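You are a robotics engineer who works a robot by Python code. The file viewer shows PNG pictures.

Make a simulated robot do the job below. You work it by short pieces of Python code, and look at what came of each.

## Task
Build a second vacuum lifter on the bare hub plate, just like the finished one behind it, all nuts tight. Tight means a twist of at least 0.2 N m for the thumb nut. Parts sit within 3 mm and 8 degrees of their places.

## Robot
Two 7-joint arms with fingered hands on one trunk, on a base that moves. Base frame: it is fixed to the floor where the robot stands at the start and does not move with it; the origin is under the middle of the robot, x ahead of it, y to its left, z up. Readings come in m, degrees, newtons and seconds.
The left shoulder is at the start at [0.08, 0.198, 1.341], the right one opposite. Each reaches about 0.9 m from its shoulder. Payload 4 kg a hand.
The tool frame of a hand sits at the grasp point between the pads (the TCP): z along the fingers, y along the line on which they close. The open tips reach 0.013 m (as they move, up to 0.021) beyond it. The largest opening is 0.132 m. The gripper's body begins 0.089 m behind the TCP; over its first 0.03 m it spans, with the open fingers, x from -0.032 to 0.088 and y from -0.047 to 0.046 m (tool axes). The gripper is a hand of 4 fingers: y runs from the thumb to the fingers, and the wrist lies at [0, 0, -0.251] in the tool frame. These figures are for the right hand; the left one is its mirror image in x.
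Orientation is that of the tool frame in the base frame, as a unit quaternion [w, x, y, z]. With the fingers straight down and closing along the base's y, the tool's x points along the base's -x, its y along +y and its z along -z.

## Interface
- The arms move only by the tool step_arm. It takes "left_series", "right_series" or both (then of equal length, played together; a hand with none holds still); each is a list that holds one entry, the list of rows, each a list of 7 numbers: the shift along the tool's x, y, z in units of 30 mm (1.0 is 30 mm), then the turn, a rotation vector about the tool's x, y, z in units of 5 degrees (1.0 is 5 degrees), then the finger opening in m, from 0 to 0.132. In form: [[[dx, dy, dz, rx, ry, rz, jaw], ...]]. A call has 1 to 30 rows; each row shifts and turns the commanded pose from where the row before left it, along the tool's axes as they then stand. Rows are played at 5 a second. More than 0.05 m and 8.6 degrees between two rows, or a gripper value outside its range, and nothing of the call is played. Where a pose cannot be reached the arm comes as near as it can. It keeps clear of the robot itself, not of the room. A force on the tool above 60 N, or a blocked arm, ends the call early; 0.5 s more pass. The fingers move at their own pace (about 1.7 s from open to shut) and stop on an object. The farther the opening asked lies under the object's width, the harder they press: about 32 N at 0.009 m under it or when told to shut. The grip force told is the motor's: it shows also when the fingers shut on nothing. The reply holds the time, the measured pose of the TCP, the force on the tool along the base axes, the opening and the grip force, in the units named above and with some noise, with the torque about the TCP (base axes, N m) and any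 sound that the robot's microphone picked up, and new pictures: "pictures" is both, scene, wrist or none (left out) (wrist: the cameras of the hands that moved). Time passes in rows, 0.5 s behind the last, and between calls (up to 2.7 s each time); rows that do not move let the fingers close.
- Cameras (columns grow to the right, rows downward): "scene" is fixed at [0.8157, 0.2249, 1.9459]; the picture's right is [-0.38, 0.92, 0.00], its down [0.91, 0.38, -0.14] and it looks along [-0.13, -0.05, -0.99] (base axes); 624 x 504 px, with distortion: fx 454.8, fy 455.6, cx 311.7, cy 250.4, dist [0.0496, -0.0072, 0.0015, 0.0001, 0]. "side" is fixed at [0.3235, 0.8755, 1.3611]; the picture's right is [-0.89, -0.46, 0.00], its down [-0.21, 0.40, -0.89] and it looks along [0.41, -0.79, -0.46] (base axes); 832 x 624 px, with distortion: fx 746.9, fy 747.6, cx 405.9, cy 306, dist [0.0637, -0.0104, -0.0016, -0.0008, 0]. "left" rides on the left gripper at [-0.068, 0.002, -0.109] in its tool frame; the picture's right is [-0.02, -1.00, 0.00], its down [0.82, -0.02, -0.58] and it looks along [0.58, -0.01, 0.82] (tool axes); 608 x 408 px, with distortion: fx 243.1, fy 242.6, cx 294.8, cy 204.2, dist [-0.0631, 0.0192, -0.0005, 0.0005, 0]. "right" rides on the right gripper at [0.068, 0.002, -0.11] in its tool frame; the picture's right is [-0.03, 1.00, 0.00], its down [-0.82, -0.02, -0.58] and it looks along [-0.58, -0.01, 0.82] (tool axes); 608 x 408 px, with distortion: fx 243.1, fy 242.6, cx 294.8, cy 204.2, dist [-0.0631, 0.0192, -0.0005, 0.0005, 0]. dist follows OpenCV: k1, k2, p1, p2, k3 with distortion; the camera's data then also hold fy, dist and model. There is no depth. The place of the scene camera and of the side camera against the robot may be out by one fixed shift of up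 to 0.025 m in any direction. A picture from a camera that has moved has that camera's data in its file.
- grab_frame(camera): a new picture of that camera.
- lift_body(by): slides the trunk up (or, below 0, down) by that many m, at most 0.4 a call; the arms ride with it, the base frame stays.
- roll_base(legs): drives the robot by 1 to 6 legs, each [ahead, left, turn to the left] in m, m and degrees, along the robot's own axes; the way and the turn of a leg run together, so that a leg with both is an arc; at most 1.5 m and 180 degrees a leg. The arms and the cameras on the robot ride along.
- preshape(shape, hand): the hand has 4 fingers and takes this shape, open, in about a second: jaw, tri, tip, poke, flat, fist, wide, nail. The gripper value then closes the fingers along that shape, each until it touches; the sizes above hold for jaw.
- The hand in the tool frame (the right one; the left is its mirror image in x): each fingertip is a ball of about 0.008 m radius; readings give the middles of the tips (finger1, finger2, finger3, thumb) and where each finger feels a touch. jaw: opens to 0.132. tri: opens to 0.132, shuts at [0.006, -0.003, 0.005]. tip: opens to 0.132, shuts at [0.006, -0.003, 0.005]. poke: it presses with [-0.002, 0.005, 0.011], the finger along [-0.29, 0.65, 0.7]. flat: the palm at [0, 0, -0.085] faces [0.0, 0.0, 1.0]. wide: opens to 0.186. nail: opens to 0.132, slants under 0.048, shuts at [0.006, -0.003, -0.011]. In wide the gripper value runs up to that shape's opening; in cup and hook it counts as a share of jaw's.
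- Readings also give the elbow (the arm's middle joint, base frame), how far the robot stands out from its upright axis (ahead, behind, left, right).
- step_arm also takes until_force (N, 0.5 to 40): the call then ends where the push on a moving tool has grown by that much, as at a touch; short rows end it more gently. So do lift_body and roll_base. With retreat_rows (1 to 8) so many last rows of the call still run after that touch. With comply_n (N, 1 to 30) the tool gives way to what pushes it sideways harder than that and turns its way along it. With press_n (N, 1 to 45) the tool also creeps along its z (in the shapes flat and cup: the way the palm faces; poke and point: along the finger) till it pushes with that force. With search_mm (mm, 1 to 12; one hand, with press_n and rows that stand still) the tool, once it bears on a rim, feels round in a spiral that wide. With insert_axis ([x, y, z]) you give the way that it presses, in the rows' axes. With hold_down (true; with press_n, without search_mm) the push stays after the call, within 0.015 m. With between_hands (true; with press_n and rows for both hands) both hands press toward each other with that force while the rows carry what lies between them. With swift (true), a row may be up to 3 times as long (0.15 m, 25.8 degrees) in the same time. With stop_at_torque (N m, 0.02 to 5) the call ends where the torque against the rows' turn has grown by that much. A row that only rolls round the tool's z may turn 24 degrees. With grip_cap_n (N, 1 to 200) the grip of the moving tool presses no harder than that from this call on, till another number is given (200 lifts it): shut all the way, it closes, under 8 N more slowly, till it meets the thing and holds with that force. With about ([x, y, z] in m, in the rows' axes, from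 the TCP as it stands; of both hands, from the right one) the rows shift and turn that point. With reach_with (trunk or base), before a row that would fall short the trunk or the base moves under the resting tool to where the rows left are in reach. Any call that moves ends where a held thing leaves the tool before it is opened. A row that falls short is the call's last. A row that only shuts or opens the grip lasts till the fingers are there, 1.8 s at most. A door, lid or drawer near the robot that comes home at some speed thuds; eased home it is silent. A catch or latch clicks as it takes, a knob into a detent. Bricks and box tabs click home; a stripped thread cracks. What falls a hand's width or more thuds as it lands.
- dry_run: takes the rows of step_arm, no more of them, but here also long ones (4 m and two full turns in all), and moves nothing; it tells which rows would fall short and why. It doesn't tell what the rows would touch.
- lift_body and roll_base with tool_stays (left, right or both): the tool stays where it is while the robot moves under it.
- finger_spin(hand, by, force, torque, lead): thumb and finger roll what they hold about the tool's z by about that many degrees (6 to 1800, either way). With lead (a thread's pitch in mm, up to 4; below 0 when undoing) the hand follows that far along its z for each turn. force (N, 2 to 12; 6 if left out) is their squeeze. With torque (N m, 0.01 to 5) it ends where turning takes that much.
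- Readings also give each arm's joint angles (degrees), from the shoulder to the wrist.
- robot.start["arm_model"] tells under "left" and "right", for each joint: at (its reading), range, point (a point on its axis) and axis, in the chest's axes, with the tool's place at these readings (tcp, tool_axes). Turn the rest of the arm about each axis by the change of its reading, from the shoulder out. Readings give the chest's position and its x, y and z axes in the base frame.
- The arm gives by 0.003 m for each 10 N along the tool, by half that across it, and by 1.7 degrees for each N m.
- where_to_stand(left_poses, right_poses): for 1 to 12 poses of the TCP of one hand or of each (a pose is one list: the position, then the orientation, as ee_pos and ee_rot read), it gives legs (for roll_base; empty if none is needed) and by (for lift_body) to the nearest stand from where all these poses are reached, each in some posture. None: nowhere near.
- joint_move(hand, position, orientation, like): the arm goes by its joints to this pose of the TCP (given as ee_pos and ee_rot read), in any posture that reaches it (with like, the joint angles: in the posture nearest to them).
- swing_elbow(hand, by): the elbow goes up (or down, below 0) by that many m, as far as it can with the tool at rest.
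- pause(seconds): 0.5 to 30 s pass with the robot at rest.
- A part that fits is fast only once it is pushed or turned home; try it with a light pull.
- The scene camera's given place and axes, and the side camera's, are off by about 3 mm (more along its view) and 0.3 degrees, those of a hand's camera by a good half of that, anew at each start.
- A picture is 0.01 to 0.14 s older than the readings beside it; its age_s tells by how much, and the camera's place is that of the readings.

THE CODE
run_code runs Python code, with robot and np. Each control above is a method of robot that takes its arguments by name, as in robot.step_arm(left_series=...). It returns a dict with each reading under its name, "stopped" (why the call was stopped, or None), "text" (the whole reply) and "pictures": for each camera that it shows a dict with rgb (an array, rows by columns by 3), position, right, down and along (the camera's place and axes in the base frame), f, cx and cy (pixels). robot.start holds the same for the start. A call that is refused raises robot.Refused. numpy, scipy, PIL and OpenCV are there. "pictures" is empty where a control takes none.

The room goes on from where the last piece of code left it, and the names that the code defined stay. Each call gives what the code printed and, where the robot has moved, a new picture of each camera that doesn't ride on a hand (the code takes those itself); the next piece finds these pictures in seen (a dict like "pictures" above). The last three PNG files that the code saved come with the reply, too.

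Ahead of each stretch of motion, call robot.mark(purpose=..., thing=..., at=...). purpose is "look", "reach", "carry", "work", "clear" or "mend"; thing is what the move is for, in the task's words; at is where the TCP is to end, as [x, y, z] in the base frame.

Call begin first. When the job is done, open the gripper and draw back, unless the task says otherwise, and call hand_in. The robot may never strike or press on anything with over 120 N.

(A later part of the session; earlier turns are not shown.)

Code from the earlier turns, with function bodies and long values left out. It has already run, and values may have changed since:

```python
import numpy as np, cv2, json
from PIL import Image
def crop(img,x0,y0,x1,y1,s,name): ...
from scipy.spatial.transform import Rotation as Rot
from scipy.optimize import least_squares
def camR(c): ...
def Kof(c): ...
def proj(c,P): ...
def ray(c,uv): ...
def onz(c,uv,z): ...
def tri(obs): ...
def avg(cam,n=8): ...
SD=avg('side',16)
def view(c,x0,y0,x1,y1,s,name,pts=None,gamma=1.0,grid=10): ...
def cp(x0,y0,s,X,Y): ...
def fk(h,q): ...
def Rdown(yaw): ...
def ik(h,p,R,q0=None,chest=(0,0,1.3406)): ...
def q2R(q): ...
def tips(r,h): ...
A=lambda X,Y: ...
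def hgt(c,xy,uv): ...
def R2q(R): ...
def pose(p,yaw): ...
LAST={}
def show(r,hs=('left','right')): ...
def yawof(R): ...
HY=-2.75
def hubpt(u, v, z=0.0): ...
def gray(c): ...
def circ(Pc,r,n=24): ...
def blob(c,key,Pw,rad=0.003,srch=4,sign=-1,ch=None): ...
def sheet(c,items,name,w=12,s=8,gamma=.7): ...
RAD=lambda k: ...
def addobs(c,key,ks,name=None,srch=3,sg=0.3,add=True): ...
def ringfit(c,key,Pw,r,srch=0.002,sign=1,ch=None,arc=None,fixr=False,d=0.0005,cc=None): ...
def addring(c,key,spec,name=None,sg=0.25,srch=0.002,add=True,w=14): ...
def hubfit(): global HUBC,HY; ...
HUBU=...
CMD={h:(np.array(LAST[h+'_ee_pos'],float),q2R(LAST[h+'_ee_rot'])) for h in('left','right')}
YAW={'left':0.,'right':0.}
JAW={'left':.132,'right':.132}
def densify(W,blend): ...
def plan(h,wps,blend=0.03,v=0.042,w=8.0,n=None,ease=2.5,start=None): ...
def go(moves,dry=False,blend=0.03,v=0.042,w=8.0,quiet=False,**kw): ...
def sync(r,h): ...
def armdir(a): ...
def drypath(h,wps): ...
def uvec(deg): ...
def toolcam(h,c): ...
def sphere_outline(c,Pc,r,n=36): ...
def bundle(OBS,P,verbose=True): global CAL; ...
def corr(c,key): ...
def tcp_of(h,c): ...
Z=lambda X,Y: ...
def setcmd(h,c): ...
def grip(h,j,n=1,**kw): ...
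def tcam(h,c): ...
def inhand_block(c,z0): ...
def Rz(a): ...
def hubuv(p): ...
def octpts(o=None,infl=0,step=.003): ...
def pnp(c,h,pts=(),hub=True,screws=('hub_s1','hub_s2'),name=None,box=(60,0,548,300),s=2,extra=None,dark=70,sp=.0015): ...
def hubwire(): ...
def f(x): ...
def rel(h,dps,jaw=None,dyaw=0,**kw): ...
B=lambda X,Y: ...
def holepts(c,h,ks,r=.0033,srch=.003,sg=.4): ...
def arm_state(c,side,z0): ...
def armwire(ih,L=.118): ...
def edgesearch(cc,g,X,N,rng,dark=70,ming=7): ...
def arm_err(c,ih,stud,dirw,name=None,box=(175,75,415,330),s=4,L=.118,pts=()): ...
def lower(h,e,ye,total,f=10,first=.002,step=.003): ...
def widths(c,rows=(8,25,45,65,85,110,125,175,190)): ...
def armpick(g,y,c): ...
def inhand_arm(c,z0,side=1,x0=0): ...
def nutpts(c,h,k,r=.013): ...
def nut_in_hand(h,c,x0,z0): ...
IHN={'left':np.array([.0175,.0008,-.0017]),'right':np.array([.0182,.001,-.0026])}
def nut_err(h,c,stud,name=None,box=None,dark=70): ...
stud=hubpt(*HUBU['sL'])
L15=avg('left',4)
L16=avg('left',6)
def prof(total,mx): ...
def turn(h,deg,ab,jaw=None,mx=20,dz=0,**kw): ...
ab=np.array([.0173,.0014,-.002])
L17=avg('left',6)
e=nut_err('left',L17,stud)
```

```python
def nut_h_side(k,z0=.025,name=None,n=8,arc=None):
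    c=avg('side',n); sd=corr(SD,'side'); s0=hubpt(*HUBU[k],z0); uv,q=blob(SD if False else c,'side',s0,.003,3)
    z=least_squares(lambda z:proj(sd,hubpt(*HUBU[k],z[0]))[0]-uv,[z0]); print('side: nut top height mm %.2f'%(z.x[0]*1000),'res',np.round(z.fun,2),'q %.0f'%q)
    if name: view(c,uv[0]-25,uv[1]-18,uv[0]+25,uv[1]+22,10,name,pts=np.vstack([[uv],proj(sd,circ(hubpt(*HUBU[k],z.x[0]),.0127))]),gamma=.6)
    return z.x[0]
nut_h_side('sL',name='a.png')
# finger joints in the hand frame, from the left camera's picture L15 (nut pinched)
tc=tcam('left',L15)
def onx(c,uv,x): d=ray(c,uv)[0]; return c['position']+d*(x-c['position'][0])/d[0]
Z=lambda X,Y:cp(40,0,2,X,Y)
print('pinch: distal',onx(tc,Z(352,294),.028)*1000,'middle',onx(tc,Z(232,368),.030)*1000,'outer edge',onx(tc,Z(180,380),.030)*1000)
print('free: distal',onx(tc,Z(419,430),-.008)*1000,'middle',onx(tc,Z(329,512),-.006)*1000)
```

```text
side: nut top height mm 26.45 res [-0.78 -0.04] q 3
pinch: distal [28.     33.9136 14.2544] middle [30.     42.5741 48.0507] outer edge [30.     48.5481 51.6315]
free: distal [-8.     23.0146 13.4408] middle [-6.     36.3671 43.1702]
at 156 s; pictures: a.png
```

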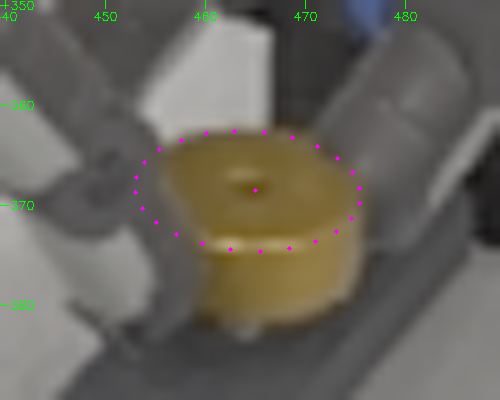

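```python
setcmd('left',L17); CMD['left']=(CMD['left'][0],Rdown(YAW['left'])); print(YAW['left'],CMD['left'][0])
r=grip('left',0.030)
RHO=.008; nail=np.array([.018,.0225,-.0137])   # finger1's nail, hand frame (left)
yc=-90; tcn=stud+[RHO,0,.0265]-Rz(yc)@nail
p0=CMD['left'][0]
mv={'left':[(p0+[0,0,.018],YAW['left']+12,.03),(stud+[0,0,.047]-Rz(-140)@np.array([.018,.008,0]),-140,.03),(tcn+[0,0,.004],yc,.03)]}
r=go(mv,dry=True,blend=.006,v=.012,w=8.3)
if 'every row' in r['text']:
    r=go(mv,blend=.006,v=.012,w=8.3); print(r['left_fingertips'])
    L18=avg('left',4); E=pnp(L18,'left'); p,Rt=tcp_of('left',L18); print((p-tcn)*1000)
    cc=corr(L18,'left'); view(L18,170,60,420,260,4,'a.png',pts=np.vstack([proj(cc,circ(stud+[0,0,.0265],.0127)),proj(tcam('left',L18),[nail])]),gamma=.6,grid=50)
```

```text
-206.82914383582596 [0.6075 0.1998 0.9023]
t 157.3 stopped None
  left [0.6073 0.2012 0.9013] yaw 153.04 tilt [-0.3  -0.28] F [1.4, 0.1, 0.0] T [-0.02, 0.02, 0.01] op 0.0289 gf 0.1 q [-2.3, -19.6, 49.9, 74.8, 49.4, -133.2, -65.5]
  >> left_mean force: [1.06, -0.53, 0.4] | left_touch: [-, [0.0154, 0.0332, 0.0029], -, -] | right_mean force: [-0.27, -0.26, -0.73] | right_touch: [-, [-0.0183, 0.0132, 0.0041], [-0.0187, -0.0107, 0.0047], -] | left joints allow a turn about the tool's z of: [110.0, -250.0] | stops so far: 1
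  tips [[-0.0181, 0.0233, 0.005], [0.0178, 0.02, 0.0051], [0.018, -0.0221, 0.0058], [-0.019, -0.023, 0.0049]]
17 rows: every row is in reach
left fingertips at the last pose, as now bent (base frame): [[0.599, 0.208, 0.912], [0.598, 0.244, 0.912], [0.555, 0.244, 0.911], [0.553, 0.207, 0.912]]
t 161.0 stopped None
  left [0.5771 0.2258 0.9169] yaw -89.92 tilt [-0.08 -0.08] F [0.6, -0.4, -0.1] T [-0.03, 0.0, 0.0] op 0.0289 gf 0.2 q [1.7, -37.7, 73.7, 65.5, 45.0, -126.7, 43.4]
  >> right_touch: [-, [-0.0181, 0.0132, 0.0039], [-0.0186, -0.012, 0.0057], -] | left joints allow a turn about the tool's z of: [240.0, -130.0] | stops so far: 1
  err mm [ 0.4  1.3 -1.6] rows 17
[[-0.0181, 0.0233, 0.005], [0.0182, 0.0222, 0.0059], [0.018, -0.0221, 0.0058], [-0.019, -0.023, 0.0049]]
pnp d [1.02 0.32 0.33] [ 0.01  0.01 -0.08] infl -0.32 edges 58 med 0.02 pts [-0.7 -0.2]
[ 0.2507 -0.061   3.3106]
at 161 s; pictures: scene, side, a.png
```

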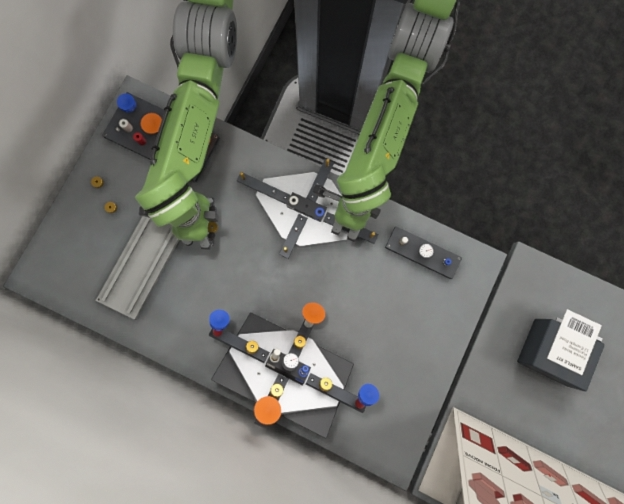

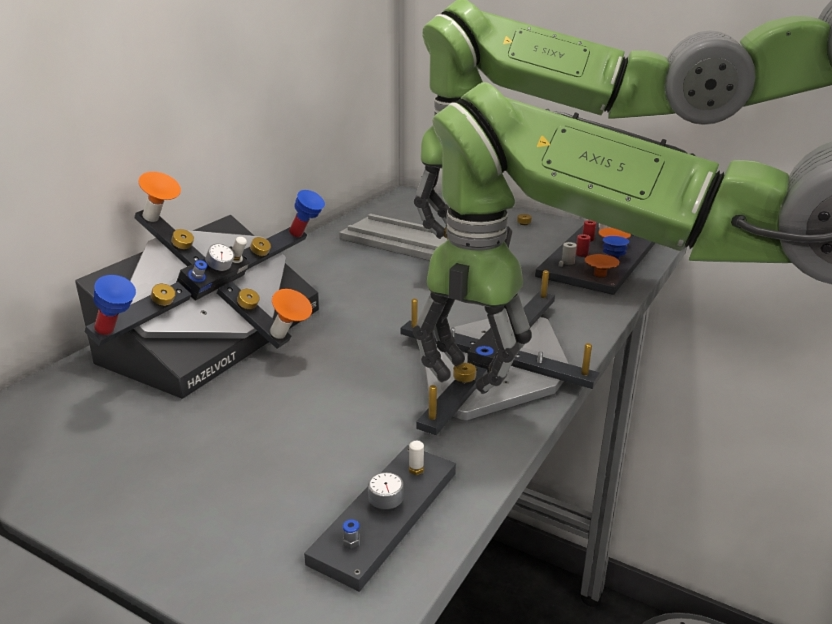

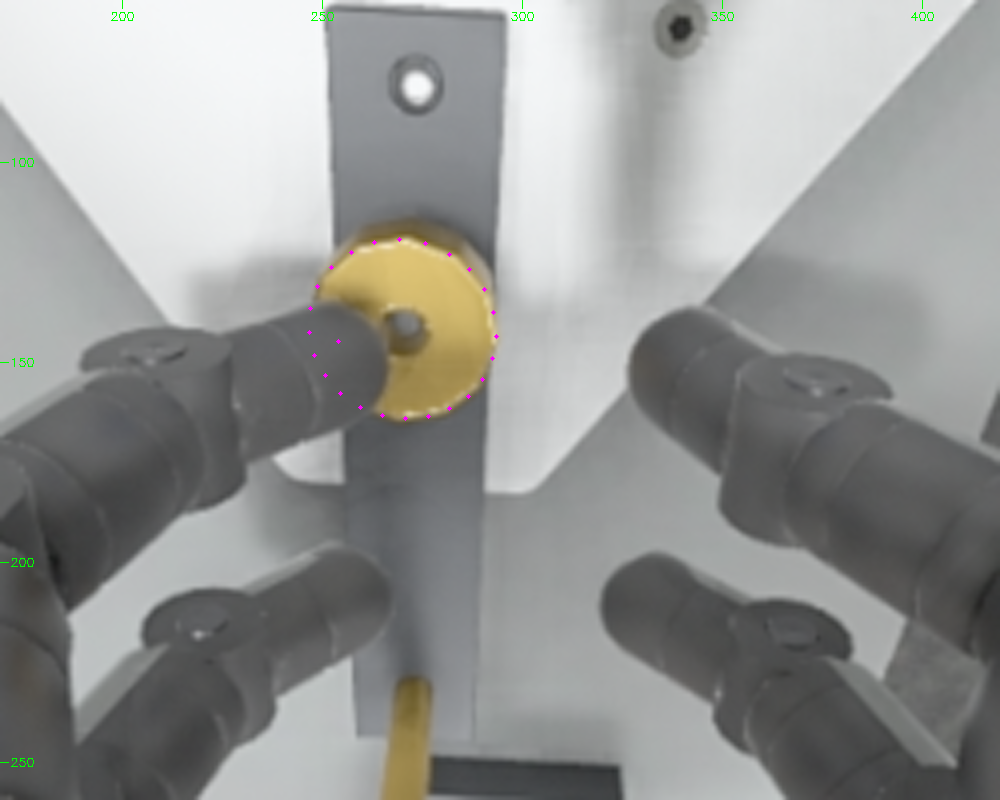

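```python
def crank(h,turns,th0=0,rho=.008,step=25,press=3,**kw):
    n=int(round(turns*360/step)); th=np.radians(th0-np.linspace(0,turns*360,n+1)); pts=rho*np.c_[np.cos(th),np.sin(th),0*th]
    return rel(h,list(np.diff(pts,axis=0)),press_n=press,**kw)
h0=nut_h_side('sL')
r=rel('left',[[0,0,-.0015]]*5,until_force=1.5)
L19=avg('left',4)
r=crank('left',2)
L20=avg('left',4); h1=nut_h_side('sL',name='b.png')
Image.fromarray(np.hstack([view(c,225,105,315,185,6,None,gamma=.6) for c in(L19,L20)])).save('a.png')
```

```text
side: nut top height mm 26.79 res [-0.66 -0.03] q 9
t 162.2 stopped stopped in row 4 (left hand): the force on the tool changed by as much as was asked; the commanded pose now lies on the row's line, as far along as the tool got
  left [0.577  0.2264 0.9163] yaw -90.16 tilt [-0.   -0.16] F [-1.2, -0.2, -0.1] T [0.03, -0.01, 0.02] op 0.0289 gf 0.1 q [1.7, -37.5, 73.4, 65.3, 44.9, -126.4, 42.9]
  >> right_touch: [-, [-0.0177, 0.0125, 0.0045], [-0.0191, -0.0117, 0.0045], -] | left joints allow a turn about the tool's z of: [240.0, -130.0] | stops so far: 1 | stopped in row 4 (left hand): the force on the tool changed by as much as was asked; the commanded pose now lies on the row's line, as far along as the tool got
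t 168.5 stopped None
  left [0.5771 0.2266 0.9154] yaw -90.32 tilt [-0.57 -0.08] F [-1.2, -0.1, 2.4] T [-0.05, -0.03, -0.04] op 0.0288 gf 0.1 q [1.7, -37.7, 74.2, 64.2, 44.7, -126.1, 42.7]
  >> left_touch: [[-0.0181, 0.019, 0.0123], -, -, -] | right_touch: [-, [-0.0184, 0.0123, 0.0034], [-0.019, -0.0117, 0.0052], -] | left joints allow a turn about the tool's z of: [230.0, -130.0] | stops so far: 1
side: nut top height mm 26.68 res [-0.91 -0.04] q 6
at 169 s; pictures: scene, side, b.png, a.png
```

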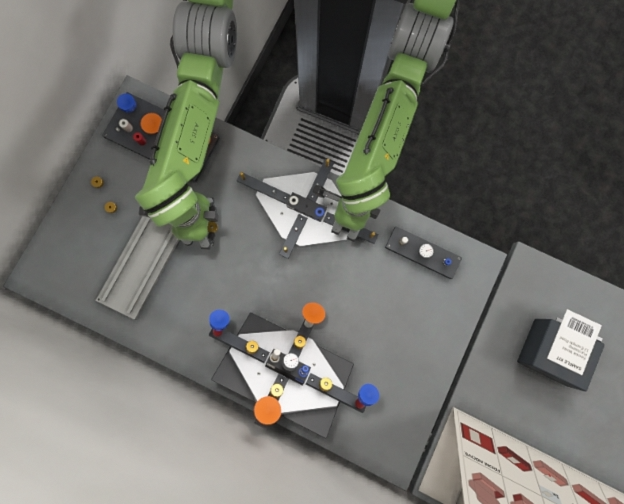

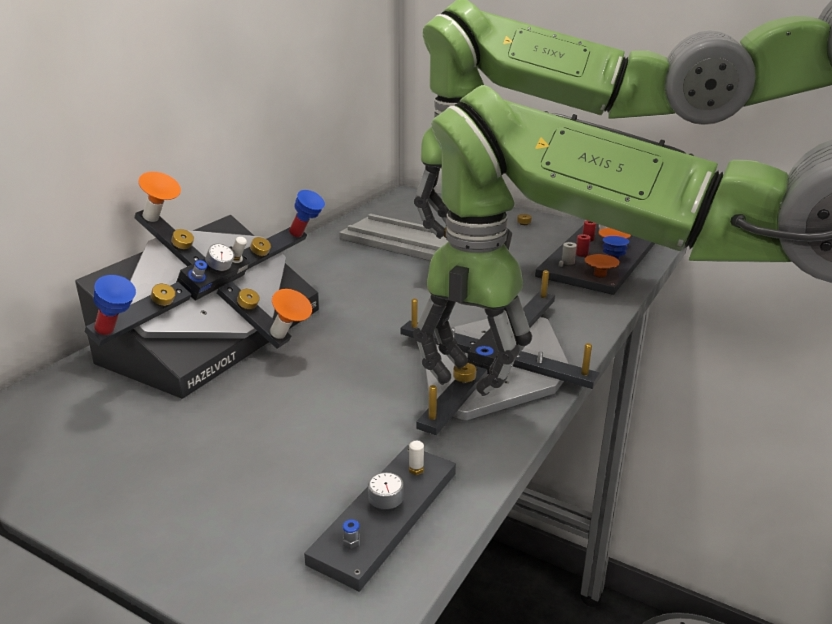

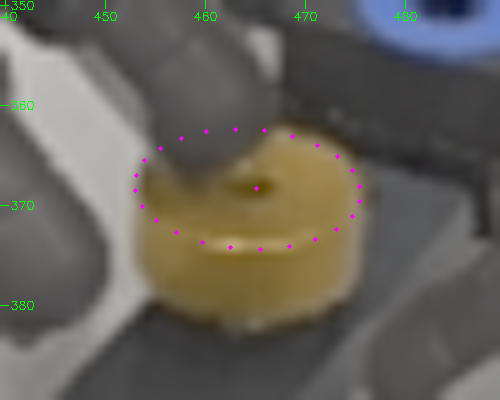

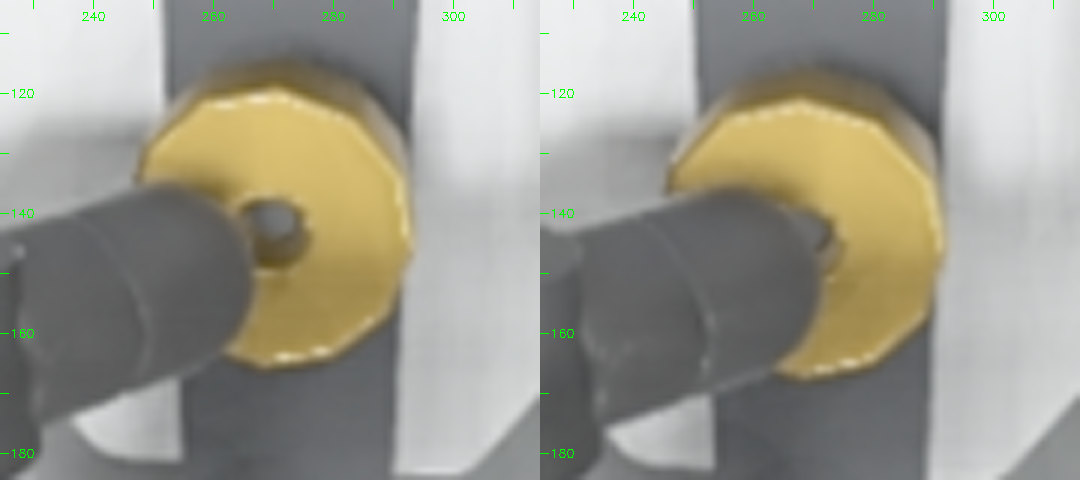

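```python
r0=robot.step_arm  # keep
pnp(L20,'left'); setcmd('left',L20); CMD['left']=(CMD['left'][0],Rdown(YAW['left'])); print(CMD['left'][0],YAW['left'])
ab0=np.array([.018,.0004,0]); ZT=.0262
Y0=HY+10
def pinchpose(stud,yaw,z): return stud+[0,0,z]-Rz(yaw)@ab0
p0=CMD['left'][0]
mv={'left':[(p0+[0,0,.007],YAW['left']+6,.029),(pinchpose(stud,-45,.047),-45,.029),(pinchpose(stud,Y0-4,.044),Y0-4,.029),(pinchpose(stud,Y0,ZT),Y0,.029)]}
r=go(mv,blend=.005,v=.012,w=8.3)
L21=avg('left',4); IHN['left']=np.array([.018,.0004,.0003]); e=nut_err('left',L21,stud,'a.png',box=(140,40,460,260))
```

```text
pnp d [ 0.32 -1.66  0.54] [0.01 0.01 0.09] infl -0.30 edges 58 med 0.04 pts [-0.4 -0.4]
[0.5763 0.2241 0.9151] -90.08849593098532
t 172.1 stopped None
  left [0.5731 0.206  0.9001] yaw 7.22 tilt [-0.23 -0.01] F [0.9, -0.4, 0.2] T [0.0, -0.04, 0.01] op 0.0283 gf 0.1 q [-1.9, -44.1, 85.0, 53.9, 39.0, -116.6, 138.2]
  >> right_touch: [-, [-0.0181, 0.0129, 0.0042], [-0.0186, -0.0119, 0.0046], -] | left joints allow a turn about the tool's z of: [330.0, -30.0] | stops so far: 1
  err mm [-0.3  2.2 -0.4] rows 16
pnp d [ 0.19 -0.57  0.45] [-0.12  0.01  0.13] infl -0.48 edges 86 med 0.07 pts [-0.6 -0.1]
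left hole [17.63 -1.25  0.3 ] 3.66 5.7 outer [17.58 -1.36  0.3 ] 12.65 5.4
tcp [0.573  0.2049 0.8996] yaw 7.4 tilt [-0.1236 -0.0578] nut top - stud base mm [-0.64 -0.63 25.58]
at 172 s; pictures: scene, side, a.png
```

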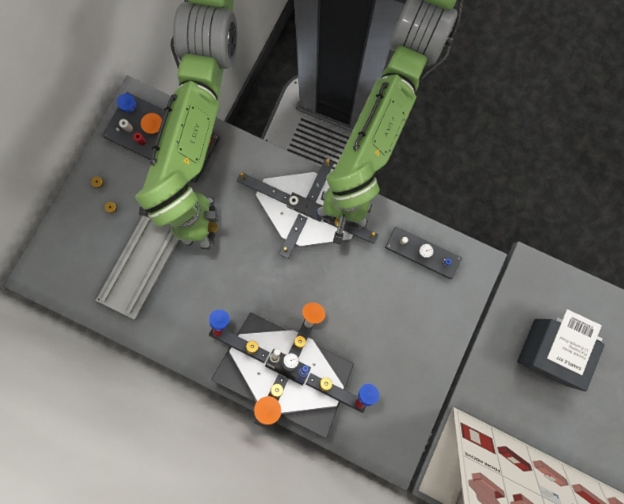

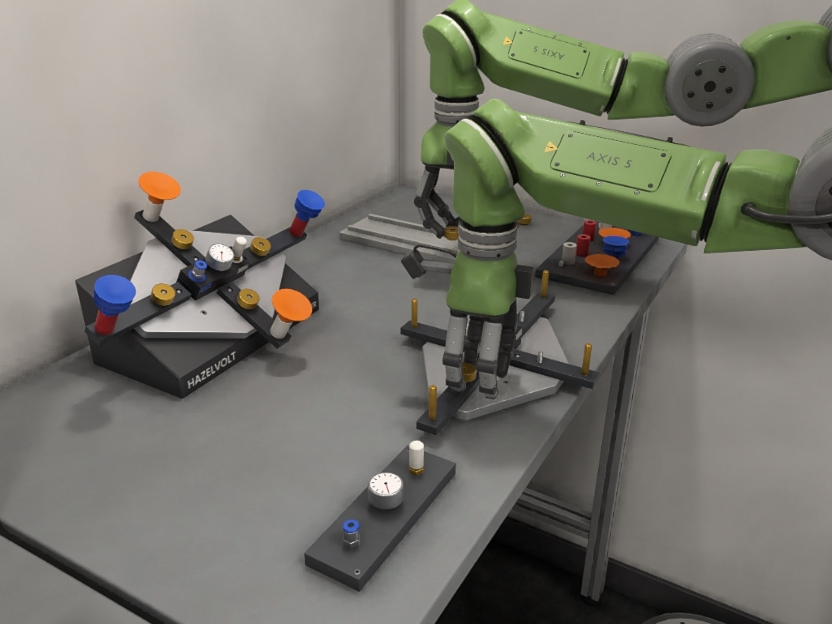

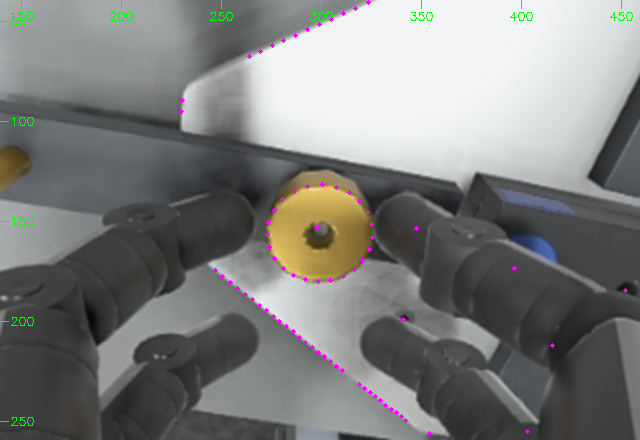

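```python
def hshift(h,d): return Rz(YAW[h])@np.array([d[0],d[1],0.])
r=rel('left',[hshift('left',[0,-.0013]),[0,0,0],[0,0,0]],jaw=[.026,.020,.020],grip_cap_n=200); print(r['left_fingertips'])
c=avg('left',3); a,b,_=nut_in_hand('left',c,.018,.0013)
ab=np.array([b[0],b[1],0])
r=turn('left',200,ab,mx=15,swift=True,stop_at_torque=.15)
c=avg('left',3); IHN['left']=np.array([.018,.0004,.001]); e=nut_err('left',c,stud,'a.png',box=(140,40,460,260)); nut_h_side('sL',name='b.png')
```

```text
t 173.4 stopped None
  left [0.5722 0.2053 0.8993] yaw 7.22 tilt [-0.23 -0.01] F [-0.1, 0.9, 0.3] T [0.03, 0.0, 0.01] op 0.0192 gf 5.5 q [-2.1, -43.9, 85.0, 53.7, 39.0, -116.6, 138.4]
  >> left_mean force: [-0.4, 0.37, 0.3] | left_touch: [[-0.0193, 0.0126, 0.0051], -, -, [-0.0162, -0.0112, 0.0037]] | right_mean force: [-0.1, 0.09, -0.32] | right_touch: [-, [-0.018, 0.0124, 0.0035], [-0.0184, -0.012, 0.0052], -] | left joints allow a turn about the tool's z of: [330.0, -30.0] | stops so far: 1
[[-0.0187, 0.0176, 0.0052], [0.0184, 0.0057, 0.0013], [0.0181, -0.006, 0.0011], [-0.0181, -0.0171, 0.0057]]
left hole [18.15  0.12  1.3 ] 3.67 5.5 outer [18.1   0.07  1.3 ] 12.48 5.1
t 176.9 stopped None
  left [0.6081 0.2039 0.8988] yaw 167.37 tilt [-0.46  0.05] F [0.0, 0.3, -0.3] T [0.03, -0.01, 0.03] op 0.0217 gf 4.3 q [-2.2, -24.0, 60.3, 67.5, 47.8, -131.2, -52.7]
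  >> left_touch: [[-0.0195, 0.0127, 0.0046], -, -, [-0.0164, -0.0131, 0.0056]] | right_touch: [-, [-0.0179, 0.0137, 0.004], [-0.0192, -0.0123, 0.005], -] | left joints allow a turn about the tool's z of: [130.0, -230.0] | stops so far: 1
pnp d [ 2.47 -1.61 -0.5 ] [ 0.16 -0.02  0.09] infl 0.02 edges 57 med 0.08 pts [ 0.8 -1.3 -0.9 -2.4]
left hole [17.67 -0.43  1.  ] 3.29 4.5 outer [17.84 -0.41  1.  ] 12.78 4.4
tcp [0.6088 0.2021 0.8995] yaw 167.6 tilt [-0.3614 -0.0406] nut top - stud base mm [ 0.27 -0.15 26.33]
side: nut top height mm 26.48 res [-0.19 -0.01] q 6
at 177 s; pictures: scene, side, a.png, b.png
```

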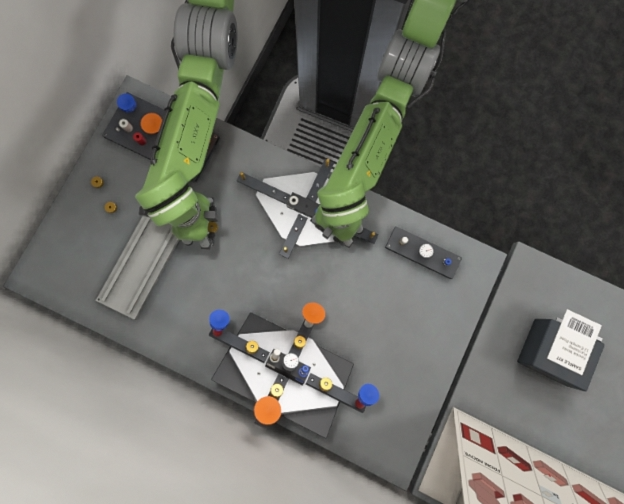

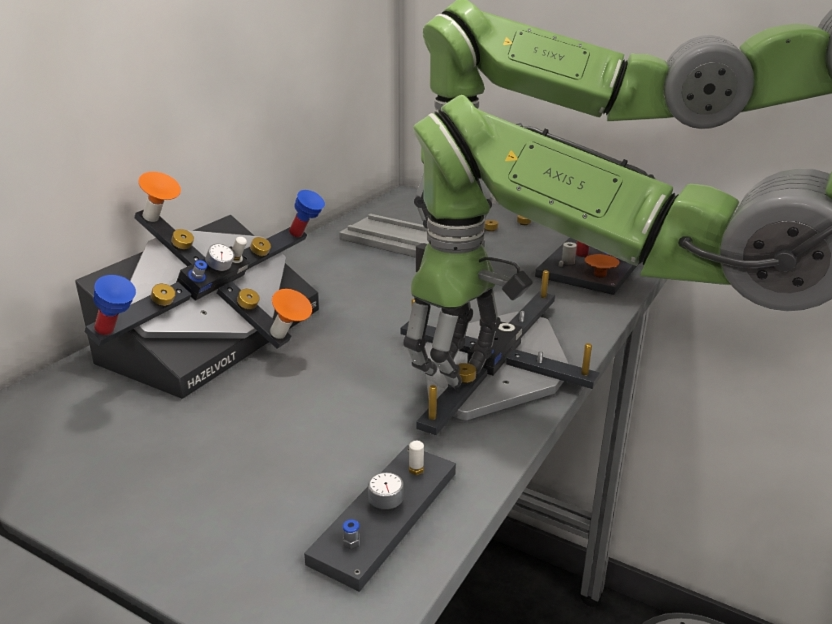

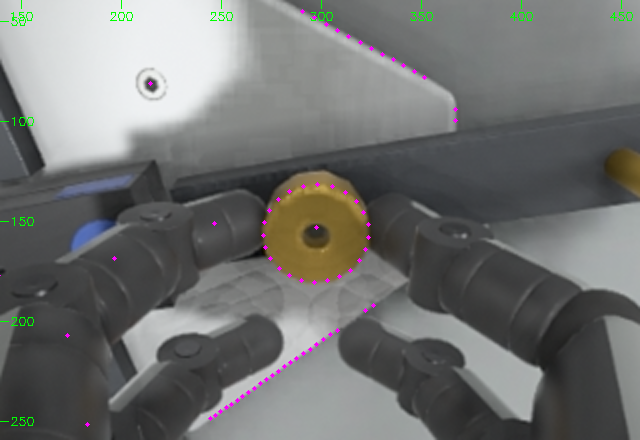

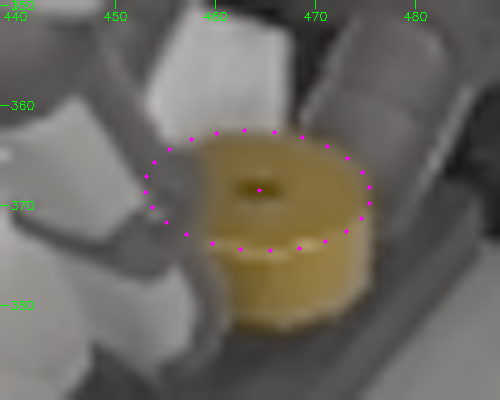

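```python
robot.mark(purpose='work',thing='thumb nut on the left long arm (light pull)',at=[float(x) for x in CMD['left'][0]])
r=rel('left',[[0,0,0],[0,0,.001],[0,0,.001],[0,0,.0005],[0,0,0],[0,0,0]],jaw=.014); print(r['left_fingertips'])
nut_h_side('sL',name='b.png')
```

```text
t 178.6 stopped None
  left [0.6091 0.2031 0.9004] yaw 167.26 tilt [-0.35 -0.08] F [-0.7, 0.0, -2.6] T [0.0, -0.09, 0.02] op 0.0165 gf 10.4 q [-2.1, -24.2, 60.6, 67.7, 48.0, -131.3, -52.6]
  >> left_mean force: [0.28, 0.23, -3.55] | left_touch: [[-0.0193, 0.0112, 0.005], -, -, [-0.0184, -0.0138, 0.0051]] | right_mean force: [-0.35, 0.2, -0.5] | right_touch: [-, [-0.0179, 0.0128, 0.0045], [-0.0186, -0.0121, 0.0054], -] | left joints allow a turn about the tool's z of: [130.0, -230.0] | stops so far: 1
[[-0.018, 0.0177, 0.0043], [0.0176, 0.0059, 0.002], [0.0176, -0.0057, 0.0017], [-0.019, -0.0186, 0.0054]]
side: nut top height mm 26.45 res [-0.18 -0.01] q 6
at 179 s; pictures: scene, side, b.png
```

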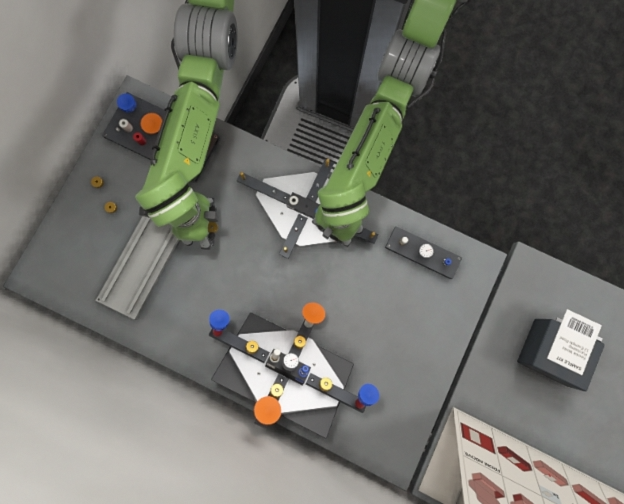

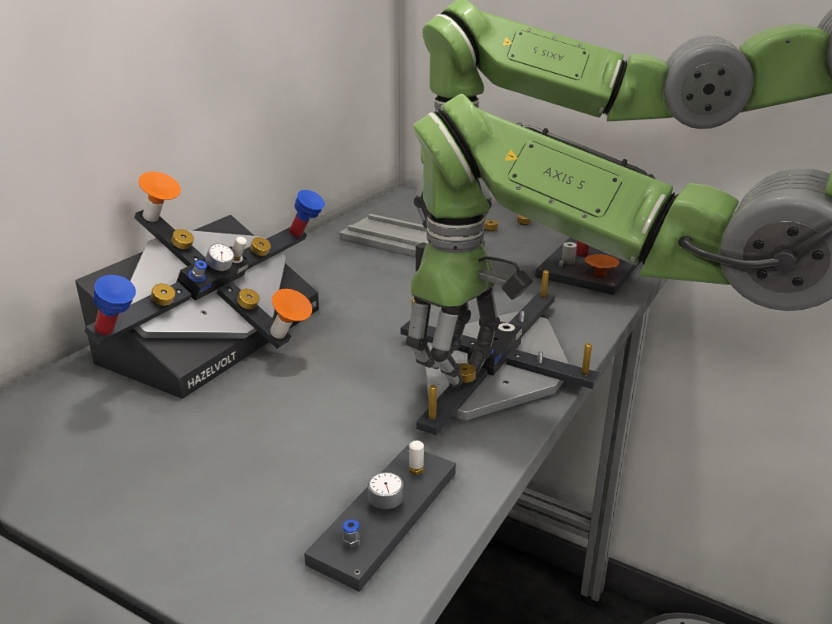

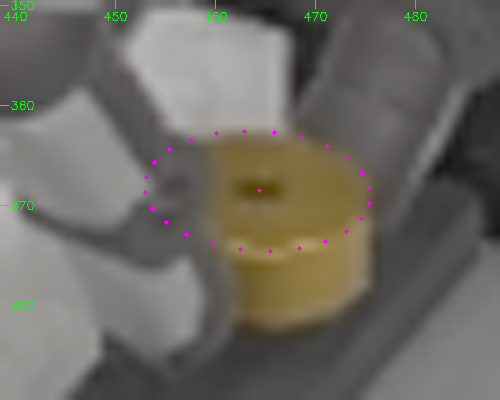

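```python
import io,contextlib
def quiet(f,*a,**k):
    with contextlib.redirect_stdout(io.StringIO()): return f(*a,**k)
def play(h,poses,**kw):
    """poses: (p,R,jaw) absolute, from CMD"""
    p,R=CMD[h]; rows=[]
    for q,Rn,j in poses:
        rows.append([float(x) for x in np.r_[R.T@(q-p)/.03,np.degrees(Rot.from_matrix(R.T@Rn).as_rotvec())/5,j]]); p,R=np.array(q),Rn
    r=robot.step_arm(**{h+'_series':[rows]},**kw); JAW[h]=poses[-1][2]; CMD[h]=(p,R); LAST.update({k:v for k,v in r.items() if k!='pictures'}); return r
def locate(h,n=3,dark=70):
    c=avg(h,n); quiet(pnp,c,h,dark=dark); p,Rt=tcp_of(h,c); return c,p,Rt
def nut_top(h,c,stud,z0):
    """nut top height from the hand picture, its centre taken on the stud's axis"""
    cc=corr(c,h); Pc,rr,q=ringfit(c,h,stud+[0,0,z0],.0127,.003,sign=-1,ch=(1,0,-1)); uv=proj(cc,Pc)[0]
    s=least_squares(lambda z:proj(cc,stud+[0,0,z[0]])[0]-uv,[z0]); return s.x[0],Pc
def brief(r,h):
    return 't %.1f yaw %.0f F %s Tz %.2f gf %.0f op %.4f %s'%(r['t'],yawof(q2R(r[h+'_ee_rot'])),r[h+'_ft_force'],r[h+'_ft_torque'][2],r[h+'_grasp_force'],r[h+'_opening'],(r['stopped'] or '')[:110])+''.join(' | '+l for l in r['text'].split('\n') if 'sound' in l or 'heard' in l)
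def back(h,stud,y1,abx,zt,jo=.029,jc=.014,lift=0,mx=20,close=True):
    c,p,Rt=locate(h); y0=YAW[h]; CMD[h]=(p,Rdown(y0)); ab=np.array([abx,.0004,0])
    c0=p+Rz(y0)@ab; c1=stud+[0,0,zt]; st=np.cumsum(prof(y1-y0,mx)); ps=[(p,Rdown(y0),jo)]*2
    for s in st:
        f=s/st[-1]; y=y0+s; up=lift*min(1,3.3*f,3.3*(1-f)); ps.append((c0+(c1-c0)*f+[0,0,up]-Rz(y)@ab,Rdown(y),jo))
    if close: ps+=[(ps[-1][0],ps[-1][1],jo)]+[(ps[-1][0],ps[-1][1],jc)]*2
    r=play(h,ps,swift=True); YAW[h]=y1; print('back',brief(r,h)); return r
def fwd(h,stud,deg,z0,mx=15,tq=.15,swift=True):
    c,p,Rt=locate(h); zt,Pc=nut_top(h,c,stud,z0); ab=(Rt@Rdown(0).T).T@(Pc-p); ab[2]=0
    tch=r_touch=LAST.get(h+'_touch')
    r=quiet(turn,h,deg,ab,mx=mx,stop_at_torque=tq,**({'swift':True} if swift else {}))
    print('  pre: tcp z %.1f nut top %.1f ab %s'%((p-stud)[2]*1000,zt*1000,np.round(ab[:2]*1000,1)),'| fwd',brief(r,h)); return r
robot.mark(purpose='work',thing='thumb nut on the left long arm',at=[float(x) for x in hubpt(.0853,0,.024)])
zn=.0264
for i in range(2):
    r=back('left',stud,Y0,.018,.0257)
    if r['stopped']: break
    r=fwd('left',stud,200,zn); zn=nut_h_side('sL',zn,name='b.png')
    if r['stopped']: break
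```

```text
back t 183.5 yaw 7 F [0.1, 0.4, -0.7] Tz 0.01 gf 12 op 0.0174 
  pre: tcp z 26.3 nut top 26.7 ab [17.6  0.1] | fwd t 187.7 yaw 167 F [0.6, 1.0, -1.1] Tz -0.02 gf 12 op 0.0173 
side: nut top height mm 25.55 res [-0. -0.] q 5
back t 192.4 yaw 7 F [-2.1, -0.7, -0.4] Tz 0.00 gf 21 op 0.0196 
  pre: tcp z 25.8 nut top 26.0 ab [19.3  0.8] | fwd t 196.7 yaw 167 F [1.3, -0.8, 2.3] Tz 0.03 gf 6 op 0.0169 
side: nut top height mm 25.19 res [-0.64 -0.03] q 4
at 197 s; pictures: scene, side, b.png
```

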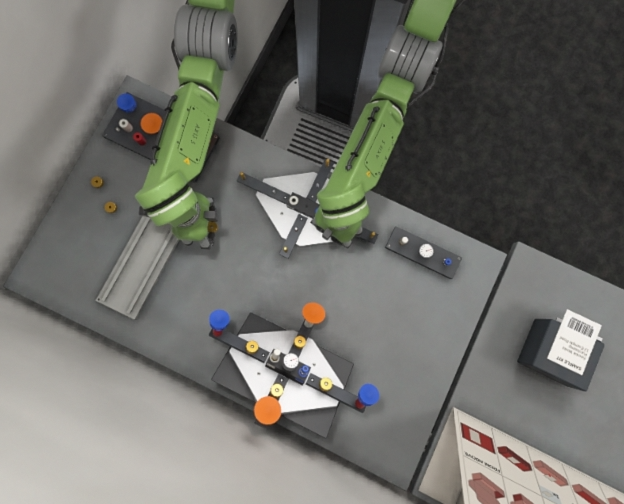

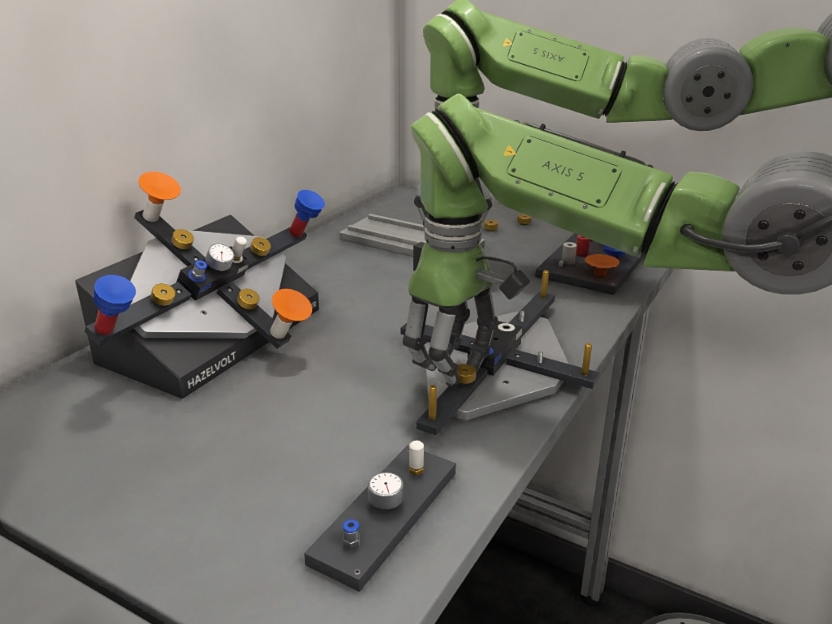

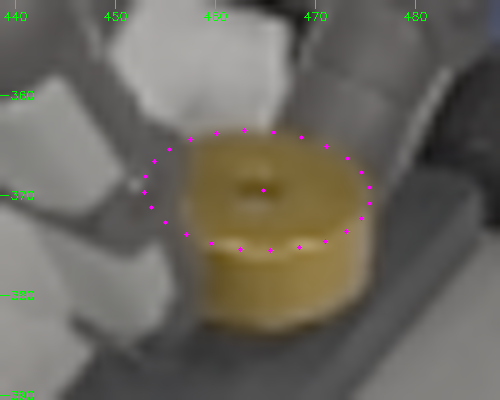

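```python
for i in range(6):
    r=back('left',stud,Y0,.018,.0250,mx=23)
    if r['stopped']: break
    r=fwd('left',stud,200,zn,mx=18); zn=nut_h_side('sL',zn,name='b.png')
    if r['stopped'] or zn<.0226: break
c=avg('left',4); view(c,225,105,365,205,6,'a.png',gamma=.6); print(r['left_touch'] if 'left_touch' in r else None, r['left_joint angles'], r['chest position'])
```

```text
back t 201.4 yaw 7 F [0.3, -1.4, 0.0] Tz -0.05 gf 15 op 0.0177 
  pre: tcp z 24.3 nut top 25.6 ab [17.8  0.7] | fwd t 204.5 yaw 167 F [3.1, -0.8, -0.3] Tz 0.05 gf 6 op 0.0156 
side: nut top height mm 24.97 res [-0.75 -0.03] q 4
back t 209.1 yaw 7 F [0.3, -0.7, 0.7] Tz -0.05 gf 15 op 0.0169 
  pre: tcp z 23.7 nut top 25.1 ab [18.4  0.4] | fwd t 212.2 yaw 167 F [1.5, -0.9, 0.3] Tz 0.05 gf 6 op 0.0157 
side: nut top height mm 24.72 res [-0.94 -0.04] q 4
back t 217.5 yaw 7 F [-0.3, -0.2, -0.5] Tz 0.00 gf 16 op 0.0172 
  pre: tcp z 24.7 nut top 24.6 ab [18.3  0.3] | fwd t 220.6 yaw 167 F [-2.0, -1.0, 0.7] Tz 0.04 gf 10 op 0.0166 
side: nut top height mm 30.04 res [2.08 0.09] q 4
back t 225.3 yaw 7 F [-0.4, -1.1, 0.0] Tz -0.02 gf 11 op 0.0166 
  pre: tcp z 25.6 nut top 24.0 ab [20.8  1. ] | fwd t 228.4 yaw 167 F [4.3, -4.5, 0.2] Tz 0.14 gf 8 op 0.0156 
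side: nut top height mm 33.00 res [1.68 0.08] q 6
back t 233.7 yaw 7 F [1.3, -2.0, 0.0] Tz 0.08 gf 24 op 0.0203 
  pre: tcp z 24.4 nut top 23.6 ab [24.3 -0.9] | fwd t 236.6 yaw -163 F [-0.1, 0.4, 0.0] Tz 0.02 gf 0 op 0.0131 stopped in row 13 (left hand): the held thing left the tool; the commanded pose is now the measured one
side: nut top height mm 29.79 res [0.96 0.04] q 4
None [0.1, -27.1, 73.8, 53.3, 43.2, -124.3, -29.8] [0.1648, 0.0188, 1.3753]
at 237 s; pictures: scene, side, b.png, a.png
```

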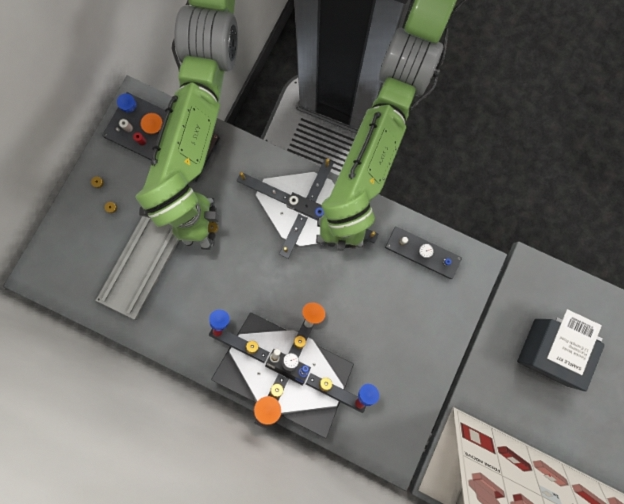

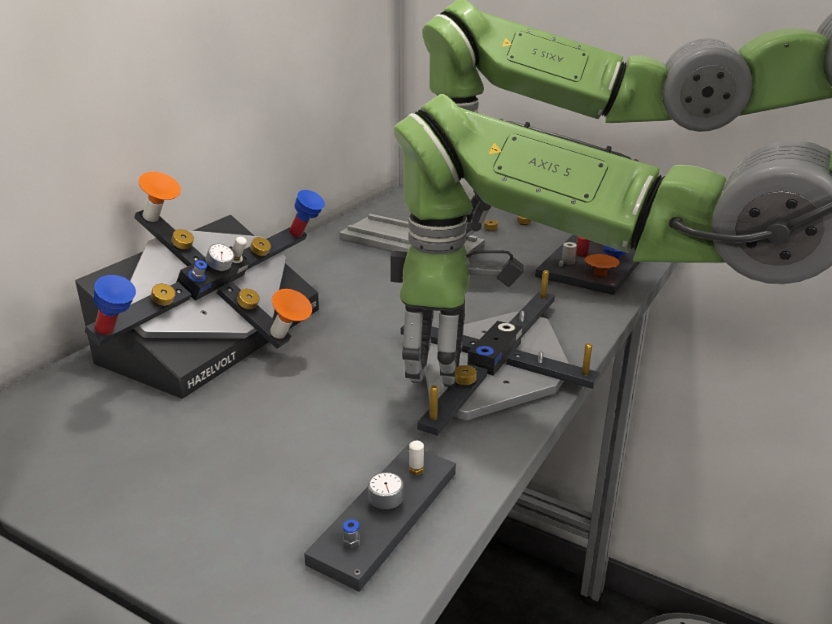

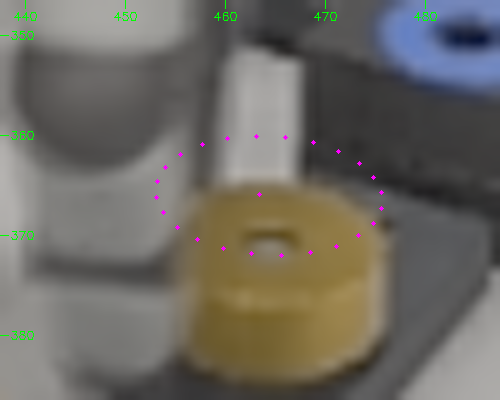

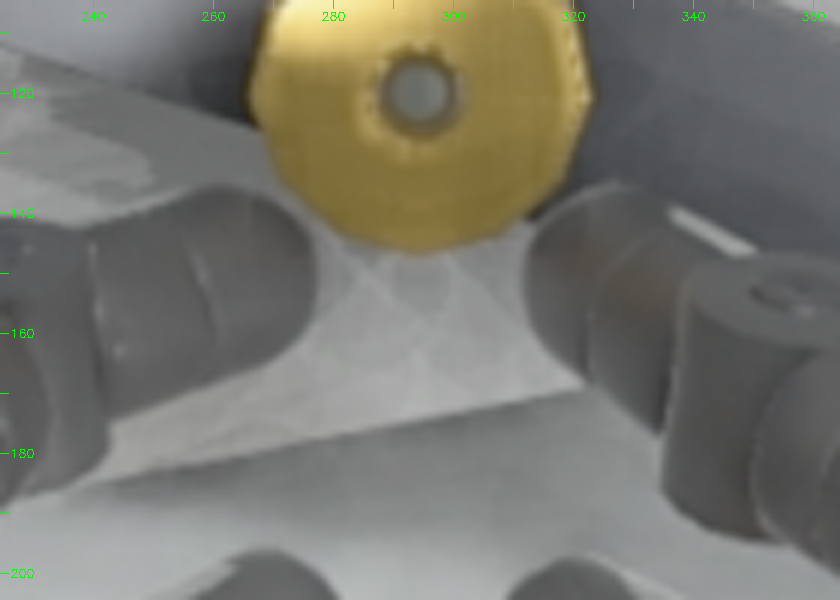

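```python
def back(h,stud,y1,abx,zt,jo=.029,jc=.014,lift=0,mx=20,close=True,bias=(0,0,0)):
    c,p,Rt=locate(h); y0=YAW[h]; CMD[h]=(p,Rdown(y0)); ab=np.array([abx,.0004,0])
    c1=stud+[0,0,zt]+bias; ab_0=Rz(y0).T@(c1-p); st=np.cumsum(prof(y1-y0,mx)); ps=[(p,Rdown(y0),jo)]*2
    for s in st:
        f=s/st[-1]; y=y0+s; up=lift*min(1,3.3*f,3.3*(1-f)); g=min(1,f*2.5); ps.append((c1+[0,0,up]-Rz(y)@(ab_0*(1-g)+ab*g),Rdown(y),jo))
    if close: ps+=[(ps[-1][0],ps[-1][1],jo)]+[(ps[-1][0],ps[-1][1],jc)]*2
    r=play(h,ps,swift=True); YAW[h]=y1; print('back',brief(r,h)); return r
def fwd(h,stud,deg,z0,mx=15,tq=.15,swift=True):
    c,p,Rt=locate(h); zt,Pc=nut_top(h,c,stud,z0); ab=(Rt@Rdown(0).T).T@(stud+[0,0,z0]-p); ab[2]=0
    if abs(abs(ab[0])-.018)>.003 or abs(ab[1])>.003: print('axis off',ab); return {'stopped':'axis off'},zt
    r=quiet(turn,h,deg,ab,mx=mx,stop_at_torque=tq,**({'swift':True} if swift else {}))
    print('  pre: tcp z %.1f nut top %.1f ab %s'%((p-stud)[2]*1000,zt*1000,np.round(ab[:2]*1000,1)),'| fwd',brief(r,h)); return r,zt
c,p,Rt=locate('left'); print(YAW['left'],(p-stud)*1000,nut_top('left',c,stud,.023)[0])
robot.mark(purpose='mend',thing='thumb nut on the left long arm',at=[float(x) for x in pinchpose(stud,Y0,.025)])
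r=back('left',stud,Y0,.018,.0250,mx=20)
robot.mark(purpose='work',thing='thumb nut on the left long arm',at=[float(x) for x in hubpt(.0853,0,.024)])
r,zt=fwd('left',stud,200,.023,mx=15)
c=avg('left',4); view(c,225,105,365,205,6,'a.png',gamma=.6); print(r.get('left_touch'))
```

```text
-163.0912072156382 [32.4914 10.9626 27.1295] 0.02323744125736218
back t 241.2 yaw 8 F [0.6, 0.8, -0.7] Tz 0.13 gf 15 op 0.0177 
  pre: tcp z 24.4 nut top 23.9 ab [18.3  1.6] | fwd t 245.1 yaw 167 F [-5.9, -0.9, 1.1] Tz 0.13 gf 8 op 0.0163 
[[-0.0172, 0.0137, 0.0049], None, None, [-0.0176, -0.0106, 0.0047]]
at 245 s; pictures: scene, side, a.png
```

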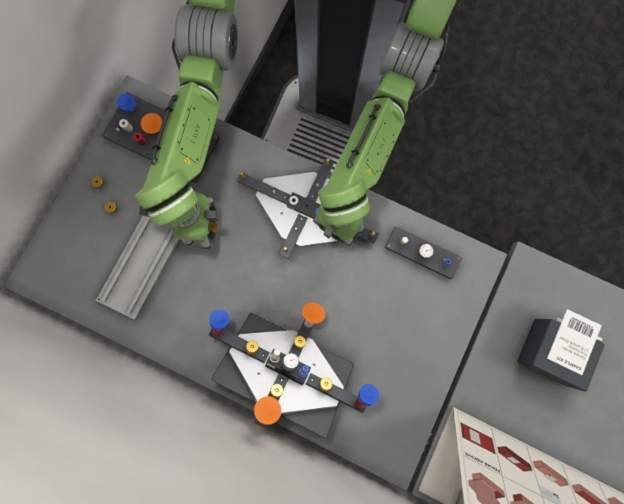

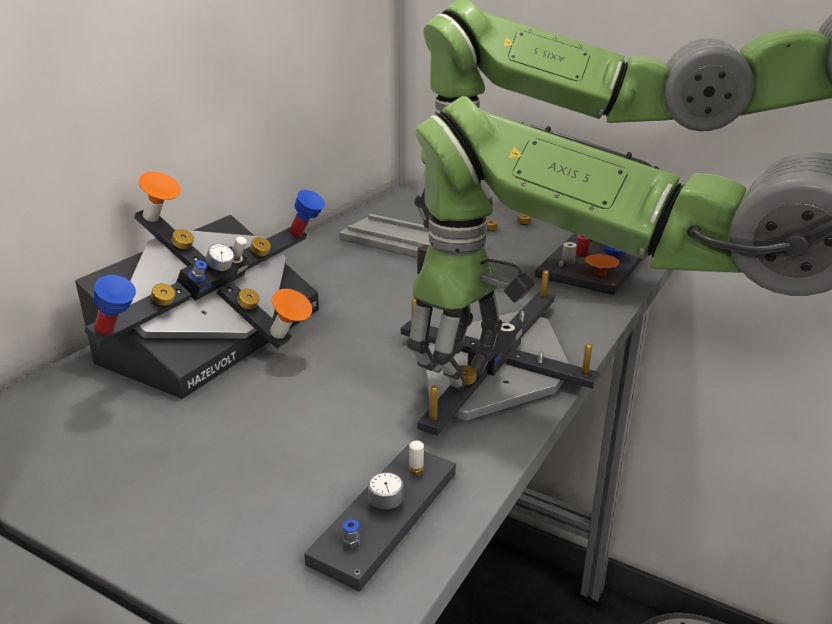

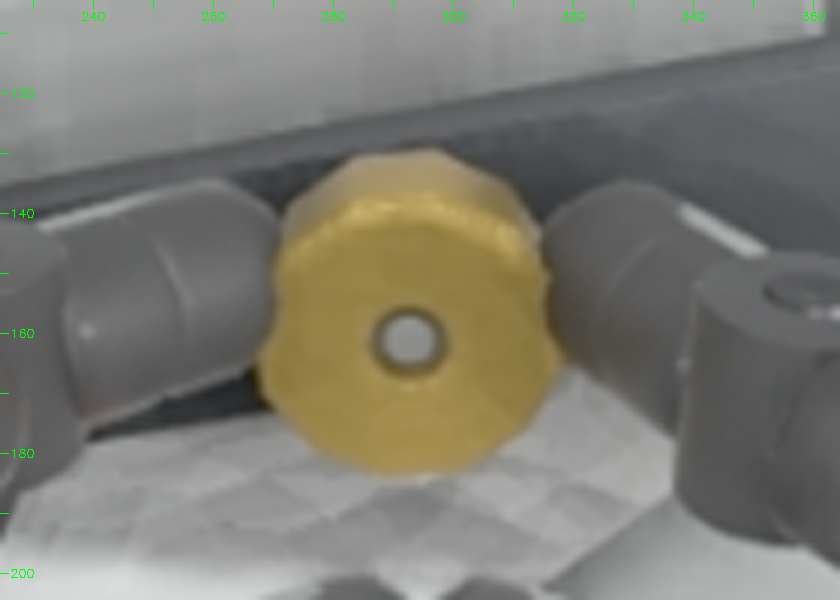

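```python
def twist(r,h,ab):
    R=q2R(r[h+'_ee_rot']); rv=R@Rdown(0).T@ab; Fv=np.array(r[h+'_ft_force']); return r[h+'_ft_torque'][2]-(rv[0]*Fv[1]-rv[1]*Fv[0])
def fwd(h,stud,deg,z0,mx=15,tq=.15,swift=True):
    c,p,Rt=locate(h); zt,Pc=nut_top(h,c,stud,z0); ab=(Rt@Rdown(0).T).T@((stud+[0,0,z0]+Pc)/2-p); ab[2]=0
    if abs(abs(ab[0])-.018)>.003 or abs(ab[1])>.003: print('axis off',ab); return {'stopped':'axis off'},zt
    r=quiet(turn,h,deg,ab,mx=mx,stop_at_torque=tq,**({'swift':True} if swift else {})); AB[h]=ab
    print('  pre: tcp z %.1f nut top %.1f ab %s'%((p-stud)[2]*1000,zt*1000,np.round(ab[:2]*1000,1)),'| fwd',brief(r,h),'twist %.2f'%twist(r,h,ab)); return r,zt
AB={}
r=back('left',stud,Y0,.018,.0246,mx=20,jc=.006)
r,zt=fwd('left',stud,200,.0228,mx=8.4,tq=.2,swift=False)
c=avg('left',4); view(c,225,105,365,205,6,'a.png',gamma=.6); print(r.get('left_touch'),r['text'][-300:])
```

```text
back t 250.6 yaw 7 F [6.6, 2.4, -0.1] Tz -0.16 gf 32 op 0.0198 
axis off [0.0114 0.0012 0.    ]
Traceback (most recent call last):
  File "code81", line 12, in <module>
    c=avg('left',4); view(c,225,105,365,205,6,'a.png',gamma=.6); print(r.get('left_touch'),r['text'][-300:])
                                                                                           ~^^^^^^^^
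KeyError: 'text'
at 251 s; pictures: scene, side, a.png
```

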